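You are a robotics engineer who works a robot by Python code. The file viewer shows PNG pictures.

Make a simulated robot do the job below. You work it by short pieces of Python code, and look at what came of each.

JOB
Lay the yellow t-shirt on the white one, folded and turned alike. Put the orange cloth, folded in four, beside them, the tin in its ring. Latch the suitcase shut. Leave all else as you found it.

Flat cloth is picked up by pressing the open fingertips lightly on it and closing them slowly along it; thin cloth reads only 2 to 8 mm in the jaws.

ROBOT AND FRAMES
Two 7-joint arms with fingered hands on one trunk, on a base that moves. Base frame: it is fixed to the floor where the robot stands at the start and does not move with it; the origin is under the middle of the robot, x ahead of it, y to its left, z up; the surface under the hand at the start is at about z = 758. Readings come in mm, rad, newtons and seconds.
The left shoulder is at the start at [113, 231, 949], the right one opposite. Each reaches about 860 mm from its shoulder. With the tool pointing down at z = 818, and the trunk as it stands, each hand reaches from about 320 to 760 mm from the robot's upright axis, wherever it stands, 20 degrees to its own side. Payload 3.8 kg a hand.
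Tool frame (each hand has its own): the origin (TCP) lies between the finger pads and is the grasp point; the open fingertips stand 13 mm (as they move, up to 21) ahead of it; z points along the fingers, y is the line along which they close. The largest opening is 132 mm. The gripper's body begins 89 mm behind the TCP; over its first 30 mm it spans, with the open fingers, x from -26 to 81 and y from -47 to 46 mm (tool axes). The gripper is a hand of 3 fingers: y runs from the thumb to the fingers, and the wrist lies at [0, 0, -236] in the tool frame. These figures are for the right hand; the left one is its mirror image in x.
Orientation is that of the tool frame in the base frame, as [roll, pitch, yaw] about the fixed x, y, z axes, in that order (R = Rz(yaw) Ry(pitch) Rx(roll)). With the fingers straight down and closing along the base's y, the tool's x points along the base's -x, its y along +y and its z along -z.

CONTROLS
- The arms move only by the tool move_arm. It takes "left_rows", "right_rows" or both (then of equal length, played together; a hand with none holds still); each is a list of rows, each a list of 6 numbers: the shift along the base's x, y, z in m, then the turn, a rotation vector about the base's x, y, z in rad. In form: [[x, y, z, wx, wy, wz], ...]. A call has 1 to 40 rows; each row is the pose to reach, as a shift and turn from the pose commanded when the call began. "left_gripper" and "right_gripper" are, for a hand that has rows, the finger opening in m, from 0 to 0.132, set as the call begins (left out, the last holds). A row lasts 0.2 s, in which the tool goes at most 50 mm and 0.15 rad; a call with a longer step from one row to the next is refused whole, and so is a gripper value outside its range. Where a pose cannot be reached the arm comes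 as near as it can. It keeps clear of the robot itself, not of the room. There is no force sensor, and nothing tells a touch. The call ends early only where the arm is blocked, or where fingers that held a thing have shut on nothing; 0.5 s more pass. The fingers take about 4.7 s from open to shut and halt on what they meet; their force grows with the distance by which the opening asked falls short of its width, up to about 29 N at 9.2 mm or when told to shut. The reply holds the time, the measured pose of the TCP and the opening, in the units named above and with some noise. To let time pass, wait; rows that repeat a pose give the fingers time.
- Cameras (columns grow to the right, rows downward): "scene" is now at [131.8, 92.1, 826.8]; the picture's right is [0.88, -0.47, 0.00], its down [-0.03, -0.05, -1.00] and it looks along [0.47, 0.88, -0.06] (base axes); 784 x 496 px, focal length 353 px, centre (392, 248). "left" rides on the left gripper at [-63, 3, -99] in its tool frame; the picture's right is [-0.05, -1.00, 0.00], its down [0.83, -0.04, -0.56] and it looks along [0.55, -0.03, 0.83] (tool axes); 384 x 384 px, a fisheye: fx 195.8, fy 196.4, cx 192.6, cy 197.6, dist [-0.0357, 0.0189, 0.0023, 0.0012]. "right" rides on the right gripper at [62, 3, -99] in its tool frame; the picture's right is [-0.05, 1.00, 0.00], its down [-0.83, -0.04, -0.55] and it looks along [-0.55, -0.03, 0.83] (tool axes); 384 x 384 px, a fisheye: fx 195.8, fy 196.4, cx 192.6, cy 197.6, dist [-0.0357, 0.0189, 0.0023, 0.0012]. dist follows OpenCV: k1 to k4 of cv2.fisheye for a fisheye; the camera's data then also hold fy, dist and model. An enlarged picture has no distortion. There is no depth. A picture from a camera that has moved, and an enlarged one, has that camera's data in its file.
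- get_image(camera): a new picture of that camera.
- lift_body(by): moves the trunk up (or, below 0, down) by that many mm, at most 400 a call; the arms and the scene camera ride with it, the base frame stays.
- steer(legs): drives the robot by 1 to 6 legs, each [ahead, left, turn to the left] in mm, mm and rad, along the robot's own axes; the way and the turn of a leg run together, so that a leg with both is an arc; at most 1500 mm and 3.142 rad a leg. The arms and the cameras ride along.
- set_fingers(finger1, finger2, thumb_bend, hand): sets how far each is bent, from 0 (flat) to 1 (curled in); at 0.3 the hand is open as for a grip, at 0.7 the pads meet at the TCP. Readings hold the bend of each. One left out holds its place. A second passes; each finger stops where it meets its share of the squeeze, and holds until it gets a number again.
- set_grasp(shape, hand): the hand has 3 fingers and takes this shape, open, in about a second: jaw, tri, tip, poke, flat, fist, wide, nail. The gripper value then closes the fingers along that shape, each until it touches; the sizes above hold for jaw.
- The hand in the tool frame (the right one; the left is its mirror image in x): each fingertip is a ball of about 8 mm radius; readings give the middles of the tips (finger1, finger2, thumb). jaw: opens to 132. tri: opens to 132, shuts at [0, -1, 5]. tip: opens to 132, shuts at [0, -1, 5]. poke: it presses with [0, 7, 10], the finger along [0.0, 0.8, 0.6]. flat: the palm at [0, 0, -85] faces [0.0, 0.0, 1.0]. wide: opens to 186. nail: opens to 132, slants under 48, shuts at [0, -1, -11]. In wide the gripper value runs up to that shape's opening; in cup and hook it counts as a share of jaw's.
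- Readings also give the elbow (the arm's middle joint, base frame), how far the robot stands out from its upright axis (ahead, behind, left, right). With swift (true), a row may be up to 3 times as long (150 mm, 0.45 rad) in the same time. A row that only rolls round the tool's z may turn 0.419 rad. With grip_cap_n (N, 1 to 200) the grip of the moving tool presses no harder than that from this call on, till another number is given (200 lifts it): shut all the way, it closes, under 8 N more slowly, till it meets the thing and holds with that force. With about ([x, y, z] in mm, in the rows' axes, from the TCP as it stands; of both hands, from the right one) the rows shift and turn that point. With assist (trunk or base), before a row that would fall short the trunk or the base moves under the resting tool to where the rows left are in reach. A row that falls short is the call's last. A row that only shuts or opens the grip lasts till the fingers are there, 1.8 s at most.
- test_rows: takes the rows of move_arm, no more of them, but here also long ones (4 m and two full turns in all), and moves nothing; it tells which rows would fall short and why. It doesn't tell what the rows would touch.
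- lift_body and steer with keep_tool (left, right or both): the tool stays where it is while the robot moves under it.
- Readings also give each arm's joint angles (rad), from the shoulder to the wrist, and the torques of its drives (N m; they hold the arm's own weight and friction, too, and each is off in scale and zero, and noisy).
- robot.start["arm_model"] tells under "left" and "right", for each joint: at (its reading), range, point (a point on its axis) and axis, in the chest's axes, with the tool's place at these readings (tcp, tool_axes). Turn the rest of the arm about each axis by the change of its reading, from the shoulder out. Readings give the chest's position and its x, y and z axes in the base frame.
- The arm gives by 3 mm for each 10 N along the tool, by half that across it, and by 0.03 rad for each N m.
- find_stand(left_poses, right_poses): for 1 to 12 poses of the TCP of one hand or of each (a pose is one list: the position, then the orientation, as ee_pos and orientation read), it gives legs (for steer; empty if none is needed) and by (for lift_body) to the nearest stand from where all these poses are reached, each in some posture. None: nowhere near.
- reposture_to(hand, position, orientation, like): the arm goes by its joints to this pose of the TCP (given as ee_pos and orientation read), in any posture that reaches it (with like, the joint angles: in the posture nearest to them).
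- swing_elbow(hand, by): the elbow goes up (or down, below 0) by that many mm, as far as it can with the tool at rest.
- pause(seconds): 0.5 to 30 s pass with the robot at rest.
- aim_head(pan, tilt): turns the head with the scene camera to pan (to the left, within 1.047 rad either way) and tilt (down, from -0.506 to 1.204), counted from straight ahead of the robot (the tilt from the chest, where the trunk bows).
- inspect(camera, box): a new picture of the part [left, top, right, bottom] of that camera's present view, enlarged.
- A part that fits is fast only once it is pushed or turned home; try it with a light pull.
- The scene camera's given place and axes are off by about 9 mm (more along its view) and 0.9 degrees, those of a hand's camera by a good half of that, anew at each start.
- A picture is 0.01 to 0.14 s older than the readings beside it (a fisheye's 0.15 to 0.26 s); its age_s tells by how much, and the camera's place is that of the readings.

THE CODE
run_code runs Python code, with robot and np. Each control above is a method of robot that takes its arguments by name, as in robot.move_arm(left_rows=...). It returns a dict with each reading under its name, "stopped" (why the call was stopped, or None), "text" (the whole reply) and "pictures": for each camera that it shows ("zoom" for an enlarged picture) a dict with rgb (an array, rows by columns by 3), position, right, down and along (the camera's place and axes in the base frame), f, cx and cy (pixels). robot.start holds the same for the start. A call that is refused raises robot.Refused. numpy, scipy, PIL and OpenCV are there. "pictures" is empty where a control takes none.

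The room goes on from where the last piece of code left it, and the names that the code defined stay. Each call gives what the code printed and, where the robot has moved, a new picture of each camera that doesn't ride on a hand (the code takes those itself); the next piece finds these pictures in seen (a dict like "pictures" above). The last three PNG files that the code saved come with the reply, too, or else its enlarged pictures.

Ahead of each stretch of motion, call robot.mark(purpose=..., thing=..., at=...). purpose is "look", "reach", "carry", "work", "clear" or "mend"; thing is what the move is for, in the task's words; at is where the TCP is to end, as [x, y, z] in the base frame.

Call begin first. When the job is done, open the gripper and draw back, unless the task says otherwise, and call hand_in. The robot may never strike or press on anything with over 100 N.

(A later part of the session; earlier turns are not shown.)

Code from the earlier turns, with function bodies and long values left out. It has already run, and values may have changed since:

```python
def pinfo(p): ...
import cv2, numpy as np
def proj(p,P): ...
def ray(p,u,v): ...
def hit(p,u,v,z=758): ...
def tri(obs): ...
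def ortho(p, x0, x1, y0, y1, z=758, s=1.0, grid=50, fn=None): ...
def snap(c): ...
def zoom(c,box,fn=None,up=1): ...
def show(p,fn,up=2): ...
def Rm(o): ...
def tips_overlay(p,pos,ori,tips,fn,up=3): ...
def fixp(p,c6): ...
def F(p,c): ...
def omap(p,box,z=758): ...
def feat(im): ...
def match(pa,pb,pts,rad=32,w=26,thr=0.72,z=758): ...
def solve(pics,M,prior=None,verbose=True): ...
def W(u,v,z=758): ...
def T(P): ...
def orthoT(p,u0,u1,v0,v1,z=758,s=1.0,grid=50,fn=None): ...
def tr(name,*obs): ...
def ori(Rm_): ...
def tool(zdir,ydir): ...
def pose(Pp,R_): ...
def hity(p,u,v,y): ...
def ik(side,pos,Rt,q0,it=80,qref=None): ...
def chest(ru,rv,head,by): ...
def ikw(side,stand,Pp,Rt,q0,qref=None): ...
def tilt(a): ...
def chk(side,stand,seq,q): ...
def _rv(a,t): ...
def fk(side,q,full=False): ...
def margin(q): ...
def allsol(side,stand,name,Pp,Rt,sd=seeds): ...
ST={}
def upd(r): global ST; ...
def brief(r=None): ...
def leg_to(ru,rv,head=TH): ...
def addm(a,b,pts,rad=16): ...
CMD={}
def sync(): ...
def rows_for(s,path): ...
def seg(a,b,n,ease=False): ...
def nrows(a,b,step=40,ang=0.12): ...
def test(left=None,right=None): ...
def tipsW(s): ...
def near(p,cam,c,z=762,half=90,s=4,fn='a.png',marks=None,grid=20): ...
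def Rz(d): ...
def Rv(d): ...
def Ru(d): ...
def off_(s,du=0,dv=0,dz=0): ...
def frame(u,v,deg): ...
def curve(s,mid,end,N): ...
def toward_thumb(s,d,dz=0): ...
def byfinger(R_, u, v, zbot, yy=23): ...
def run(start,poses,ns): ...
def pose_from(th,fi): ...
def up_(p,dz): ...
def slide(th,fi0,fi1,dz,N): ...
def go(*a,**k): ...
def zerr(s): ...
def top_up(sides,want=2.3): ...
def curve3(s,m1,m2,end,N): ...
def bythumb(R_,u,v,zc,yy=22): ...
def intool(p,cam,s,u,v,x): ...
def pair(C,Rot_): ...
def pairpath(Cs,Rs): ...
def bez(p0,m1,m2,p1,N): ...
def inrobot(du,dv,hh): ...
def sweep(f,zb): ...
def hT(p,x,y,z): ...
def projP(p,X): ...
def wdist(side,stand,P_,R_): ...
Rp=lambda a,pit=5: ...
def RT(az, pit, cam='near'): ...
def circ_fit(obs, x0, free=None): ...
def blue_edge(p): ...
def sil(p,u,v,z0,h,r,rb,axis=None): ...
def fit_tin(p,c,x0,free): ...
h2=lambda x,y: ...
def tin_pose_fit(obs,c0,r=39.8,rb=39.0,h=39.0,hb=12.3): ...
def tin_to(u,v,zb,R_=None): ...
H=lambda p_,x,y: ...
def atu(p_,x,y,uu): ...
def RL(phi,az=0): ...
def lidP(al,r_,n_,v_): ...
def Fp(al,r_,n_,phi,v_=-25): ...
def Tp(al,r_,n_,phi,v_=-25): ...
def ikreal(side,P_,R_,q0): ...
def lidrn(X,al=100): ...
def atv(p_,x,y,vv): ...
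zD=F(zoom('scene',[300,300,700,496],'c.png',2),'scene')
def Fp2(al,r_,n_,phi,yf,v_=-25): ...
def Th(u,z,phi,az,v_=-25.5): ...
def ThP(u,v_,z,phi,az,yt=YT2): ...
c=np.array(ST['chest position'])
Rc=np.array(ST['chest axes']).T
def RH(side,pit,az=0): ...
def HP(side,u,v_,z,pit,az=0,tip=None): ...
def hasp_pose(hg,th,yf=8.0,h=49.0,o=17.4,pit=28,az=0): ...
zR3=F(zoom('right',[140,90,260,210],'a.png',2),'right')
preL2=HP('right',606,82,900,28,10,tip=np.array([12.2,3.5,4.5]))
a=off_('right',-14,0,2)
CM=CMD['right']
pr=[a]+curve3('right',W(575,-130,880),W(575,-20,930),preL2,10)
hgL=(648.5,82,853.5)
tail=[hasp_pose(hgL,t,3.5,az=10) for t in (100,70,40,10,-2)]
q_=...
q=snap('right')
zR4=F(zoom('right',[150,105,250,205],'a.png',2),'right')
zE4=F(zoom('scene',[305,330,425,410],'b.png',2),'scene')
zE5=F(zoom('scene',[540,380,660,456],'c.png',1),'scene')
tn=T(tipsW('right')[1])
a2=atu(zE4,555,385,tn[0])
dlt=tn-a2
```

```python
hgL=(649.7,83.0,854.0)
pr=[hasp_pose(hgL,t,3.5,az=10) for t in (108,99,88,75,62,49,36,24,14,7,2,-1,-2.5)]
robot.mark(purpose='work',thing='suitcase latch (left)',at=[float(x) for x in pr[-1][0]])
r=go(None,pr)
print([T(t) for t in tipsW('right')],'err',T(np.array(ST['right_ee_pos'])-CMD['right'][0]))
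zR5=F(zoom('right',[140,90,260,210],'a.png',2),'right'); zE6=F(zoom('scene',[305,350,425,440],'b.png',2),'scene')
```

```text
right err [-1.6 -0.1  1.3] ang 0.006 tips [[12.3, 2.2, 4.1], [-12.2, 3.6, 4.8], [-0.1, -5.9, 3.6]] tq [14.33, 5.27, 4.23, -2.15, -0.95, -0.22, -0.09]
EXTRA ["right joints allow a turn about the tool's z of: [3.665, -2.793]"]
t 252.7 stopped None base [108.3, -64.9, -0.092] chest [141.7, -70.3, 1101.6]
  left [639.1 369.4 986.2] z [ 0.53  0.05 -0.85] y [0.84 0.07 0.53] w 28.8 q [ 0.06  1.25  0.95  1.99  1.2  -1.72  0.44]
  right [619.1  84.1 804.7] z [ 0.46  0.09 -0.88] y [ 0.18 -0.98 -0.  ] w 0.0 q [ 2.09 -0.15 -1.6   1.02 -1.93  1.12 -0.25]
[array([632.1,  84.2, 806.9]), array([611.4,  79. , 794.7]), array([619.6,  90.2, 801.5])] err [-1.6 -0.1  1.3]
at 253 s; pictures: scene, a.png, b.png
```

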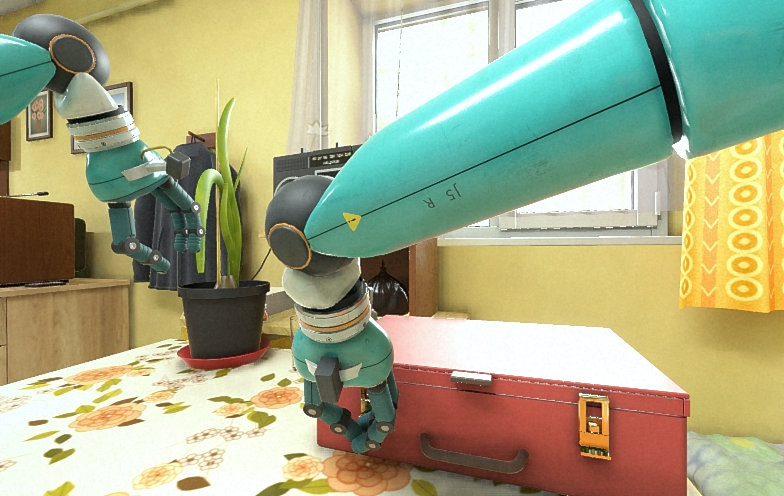

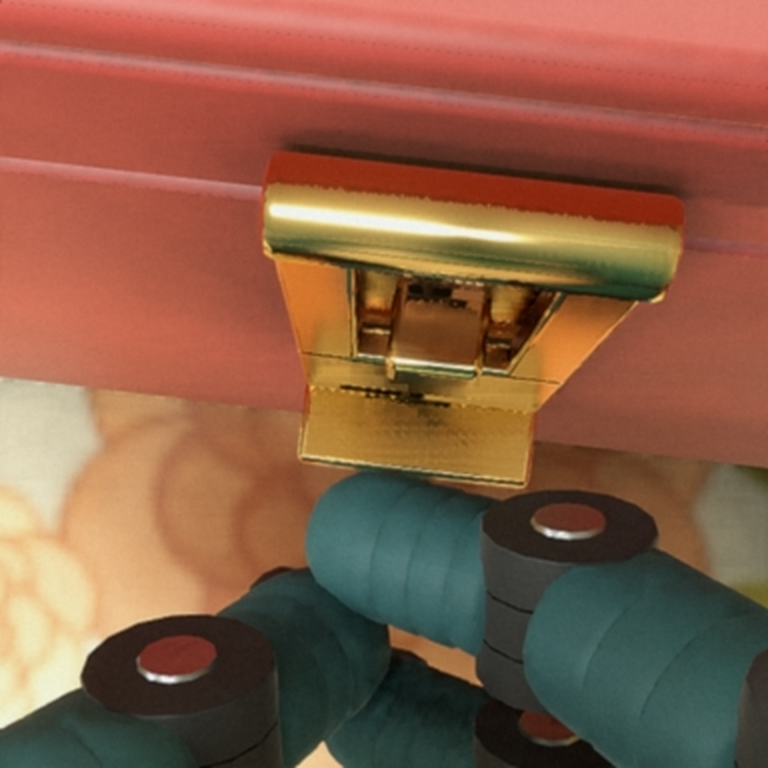

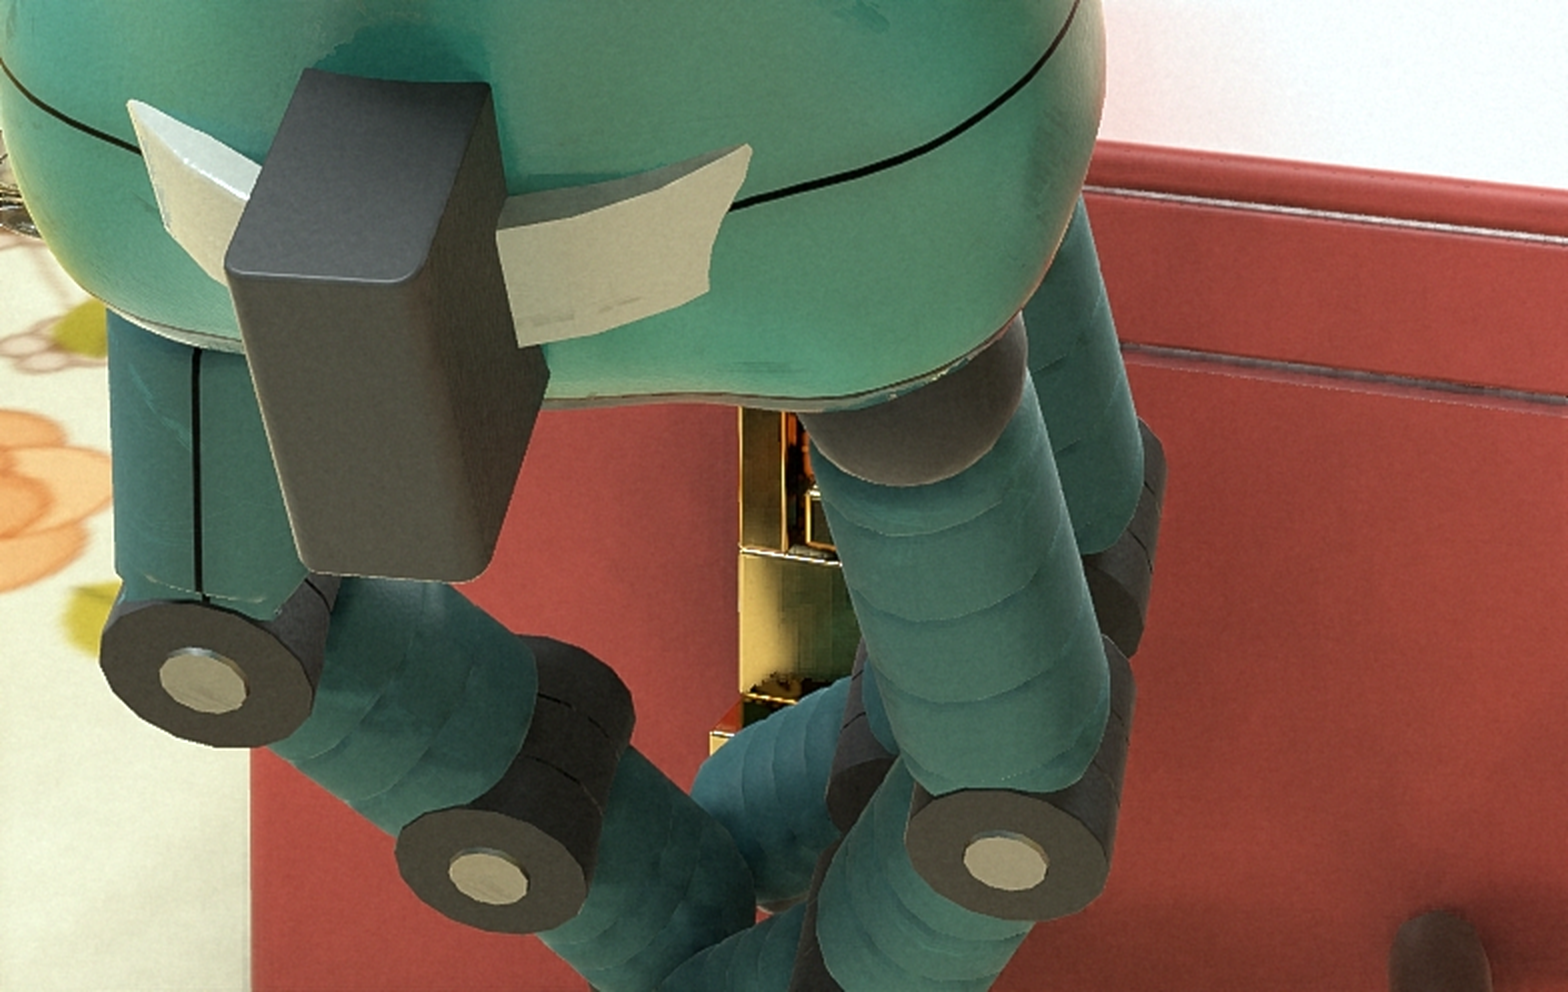

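```python
print('hinge',T(hit(zR5,263/2,212/2,855)),T(hit(zR5,683/2,250/2,855)),'lip',T(hit(zR5,299/2,459/2,805)),T(hit(zR5,528/2,485/2,805)))
a=off_('right',-14,0,3); CM=CMD['right']; CMD['right']=a
endR=(W(540,-250,960),RT(-8,12))
pr=[a]+curve3('right',W(560,70,880),W(530,-80,955),endR,14); CMD['right']=CM
endL=(W(560,380,975),RL(22,5))
pl=seg(CMD['left'],endL,len(pr),True)
t_=robot.test_rows(left_rows=rows_for('left',pl),right_rows=rows_for('right',pr))['text']; print(t_)
if 'every row' in t_:
    robot.mark(purpose='clear',thing='suitcase',at=[float(x) for x in endR[0]])
    r=go(pl,pr,100,85)
    pF=snap('scene'); show(pF,'a.png')
    zF1=F(zoom('scene',[310,355,440,440],'b.png',1),'scene'); zF2=F(zoom('scene',[535,380,675,470],'c.png',1),'scene')
```

```text
hinge [649.5  92.7 855. ] [650.5  67.6 855. ] lip [641.   92.2 805. ] [641.5  67.5 805. ]
every row is in reach
left fingertips at the last pose, as now bent (base frame): [[511.0, 465.0, 979.0], [505.0, 489.0, 979.0], [465.0, 465.0, 963.0]]
right fingertips at the last pose, as now bent (base frame): [[588.0, -154.0, 960.0], [565.0, -156.0, 953.0], [576.0, -147.0, 958.0]]
left err [-0.9 -0.3  0.6] ang 0.004 tips [[-12.0, 58.2, 4.8], [11.3, 58.5, 4.9], [-0.8, -59.0, 3.9]] tq [0.11, 15.72, 5.92, 0.69, -0.06, 0.32, 0.16]
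right err [-0.1 -0.  -0.1] ang 0.008 tips [[11.5, 49.6, 4.8], [-12.5, 49.8, 5.0], [0.1, -51.4, 2.7]] tq [14.21, 2.97, 5.53, -1.57, -0.16, 0.0, -0.03]
EXTRA ["left joints allow a turn about the tool's z of: [3.491, -2.443]", "right joints allow a turn about the tool's z of: [3.142, -2.793]"]
t 256.3 stopped None base [108.3, -64.8, -0.092] chest [141.2, -69.9, 1103.9]
  left [559.1 379.7 975.6] z [ 0.37  0.03 -0.93] y [0.92 0.08 0.38] w 97.7 q [-0.32  1.25  1.19  2.07  1.43 -1.72  0.47]
  right [ 539.9 -250.   959.9] z [ 0.21 -0.02 -0.98] y [-0.14 -0.99 -0.01] w 83.2 q [ 2.12  0.92 -1.37  1.95 -1.52  1.47 -0.18]
at 256 s; pictures: scene, a.png, b.png, c.png
```

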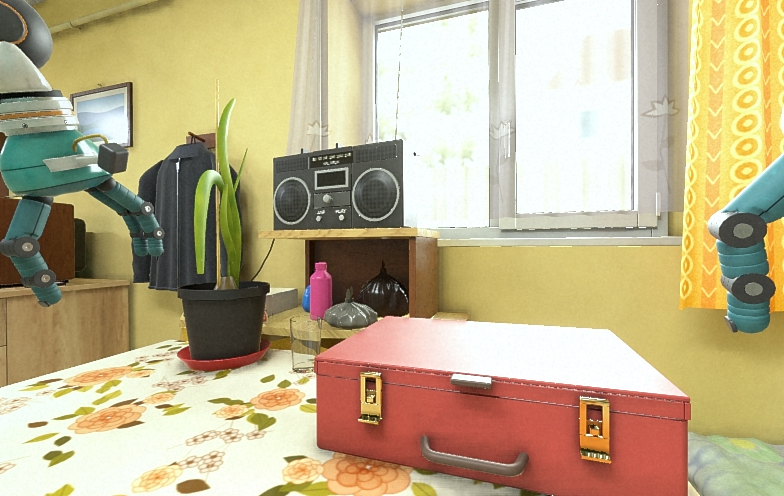

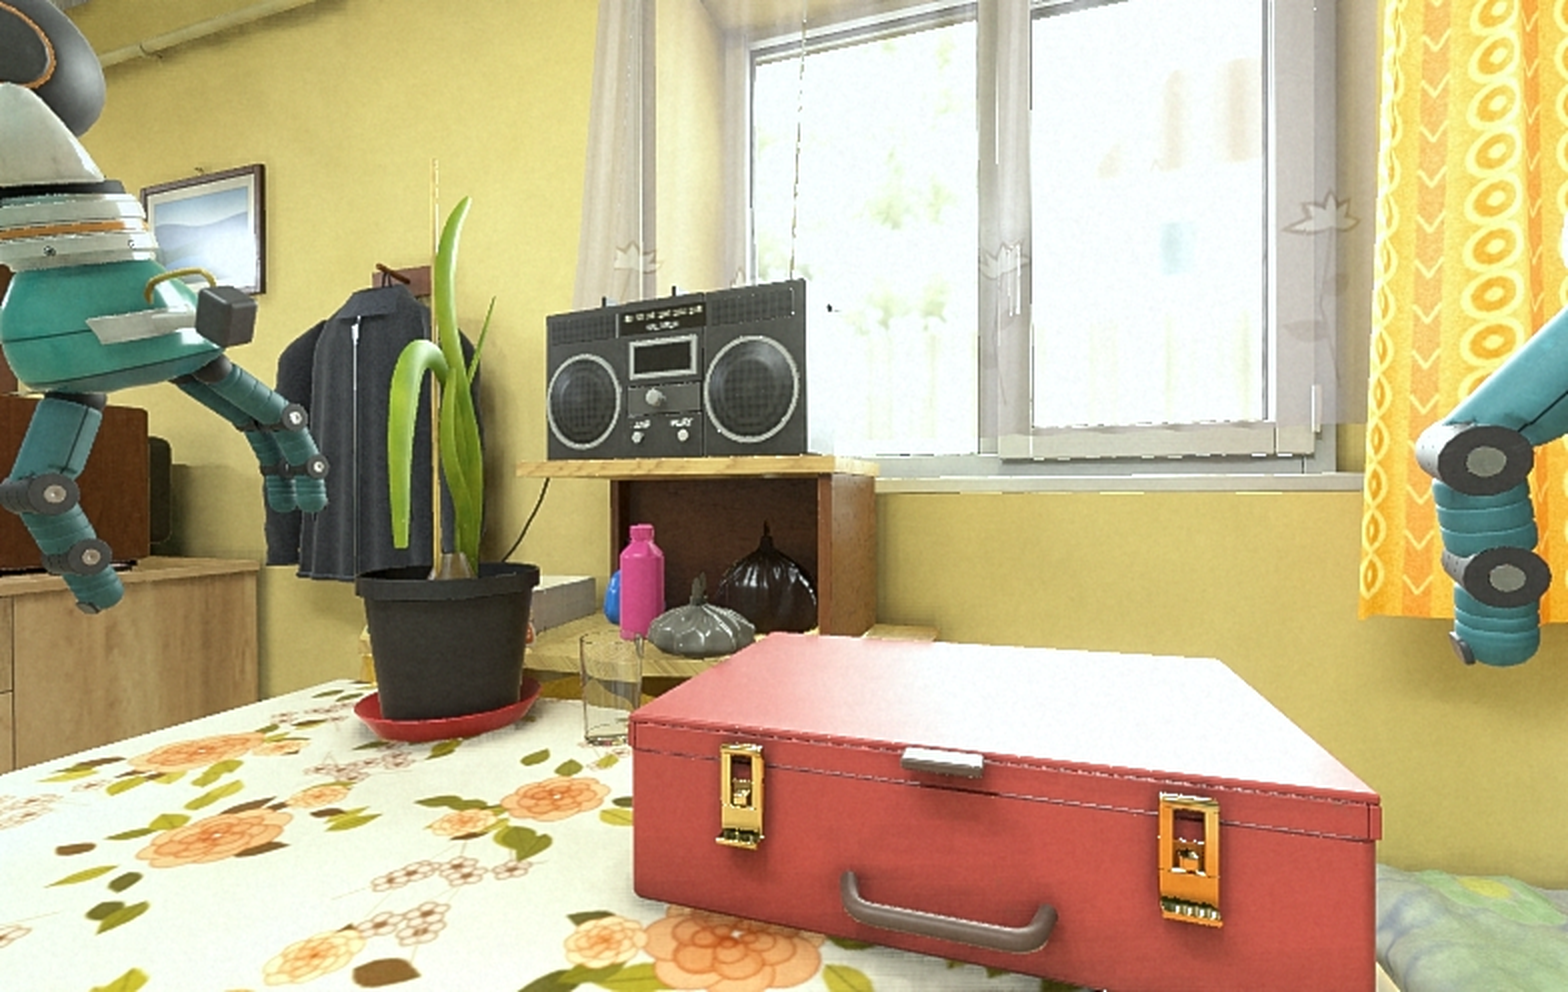

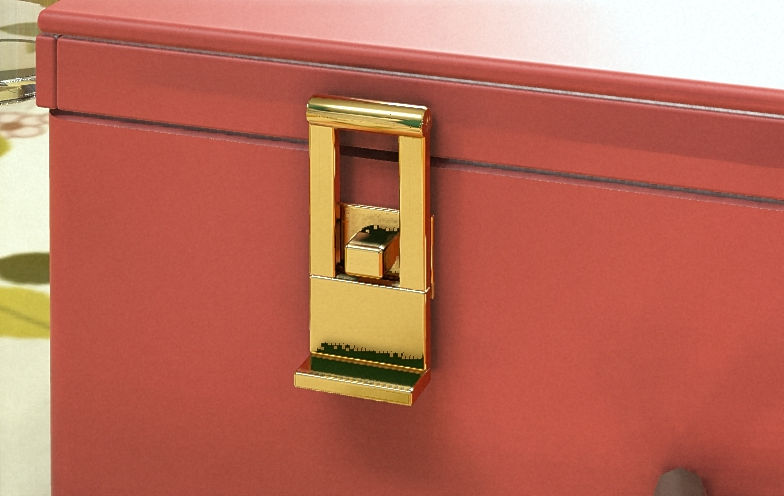

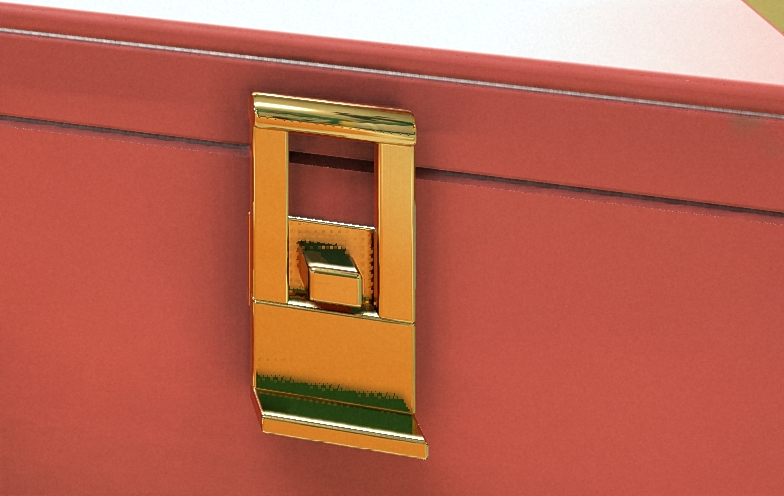

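```python
fF=F(pF,'scene')
print('case FL foot',T(hit(fF,636/2,893/2,758)),'before',T(hit(zD,66/2,797/2,758)))
print('glass foot',T(hit(fF,610/2,737/2,758)),' saucer front',T(hit(fF,440/2,741/2,758)))
print(ST['left_grip_width'],ST['right_grip_width'],ST['time'])
```

```text
case FL foot [655.1 151.6 758. ] before [651.  150.8 758. ]
glass foot [880.7 317.1 758. ]  saucer front [819.6 467.9 758. ]
97.7 83.2 256.3
at 256 s; pictures: none, as the robot has not moved
```

Request:
hand_in()

```text
Handed in.
```

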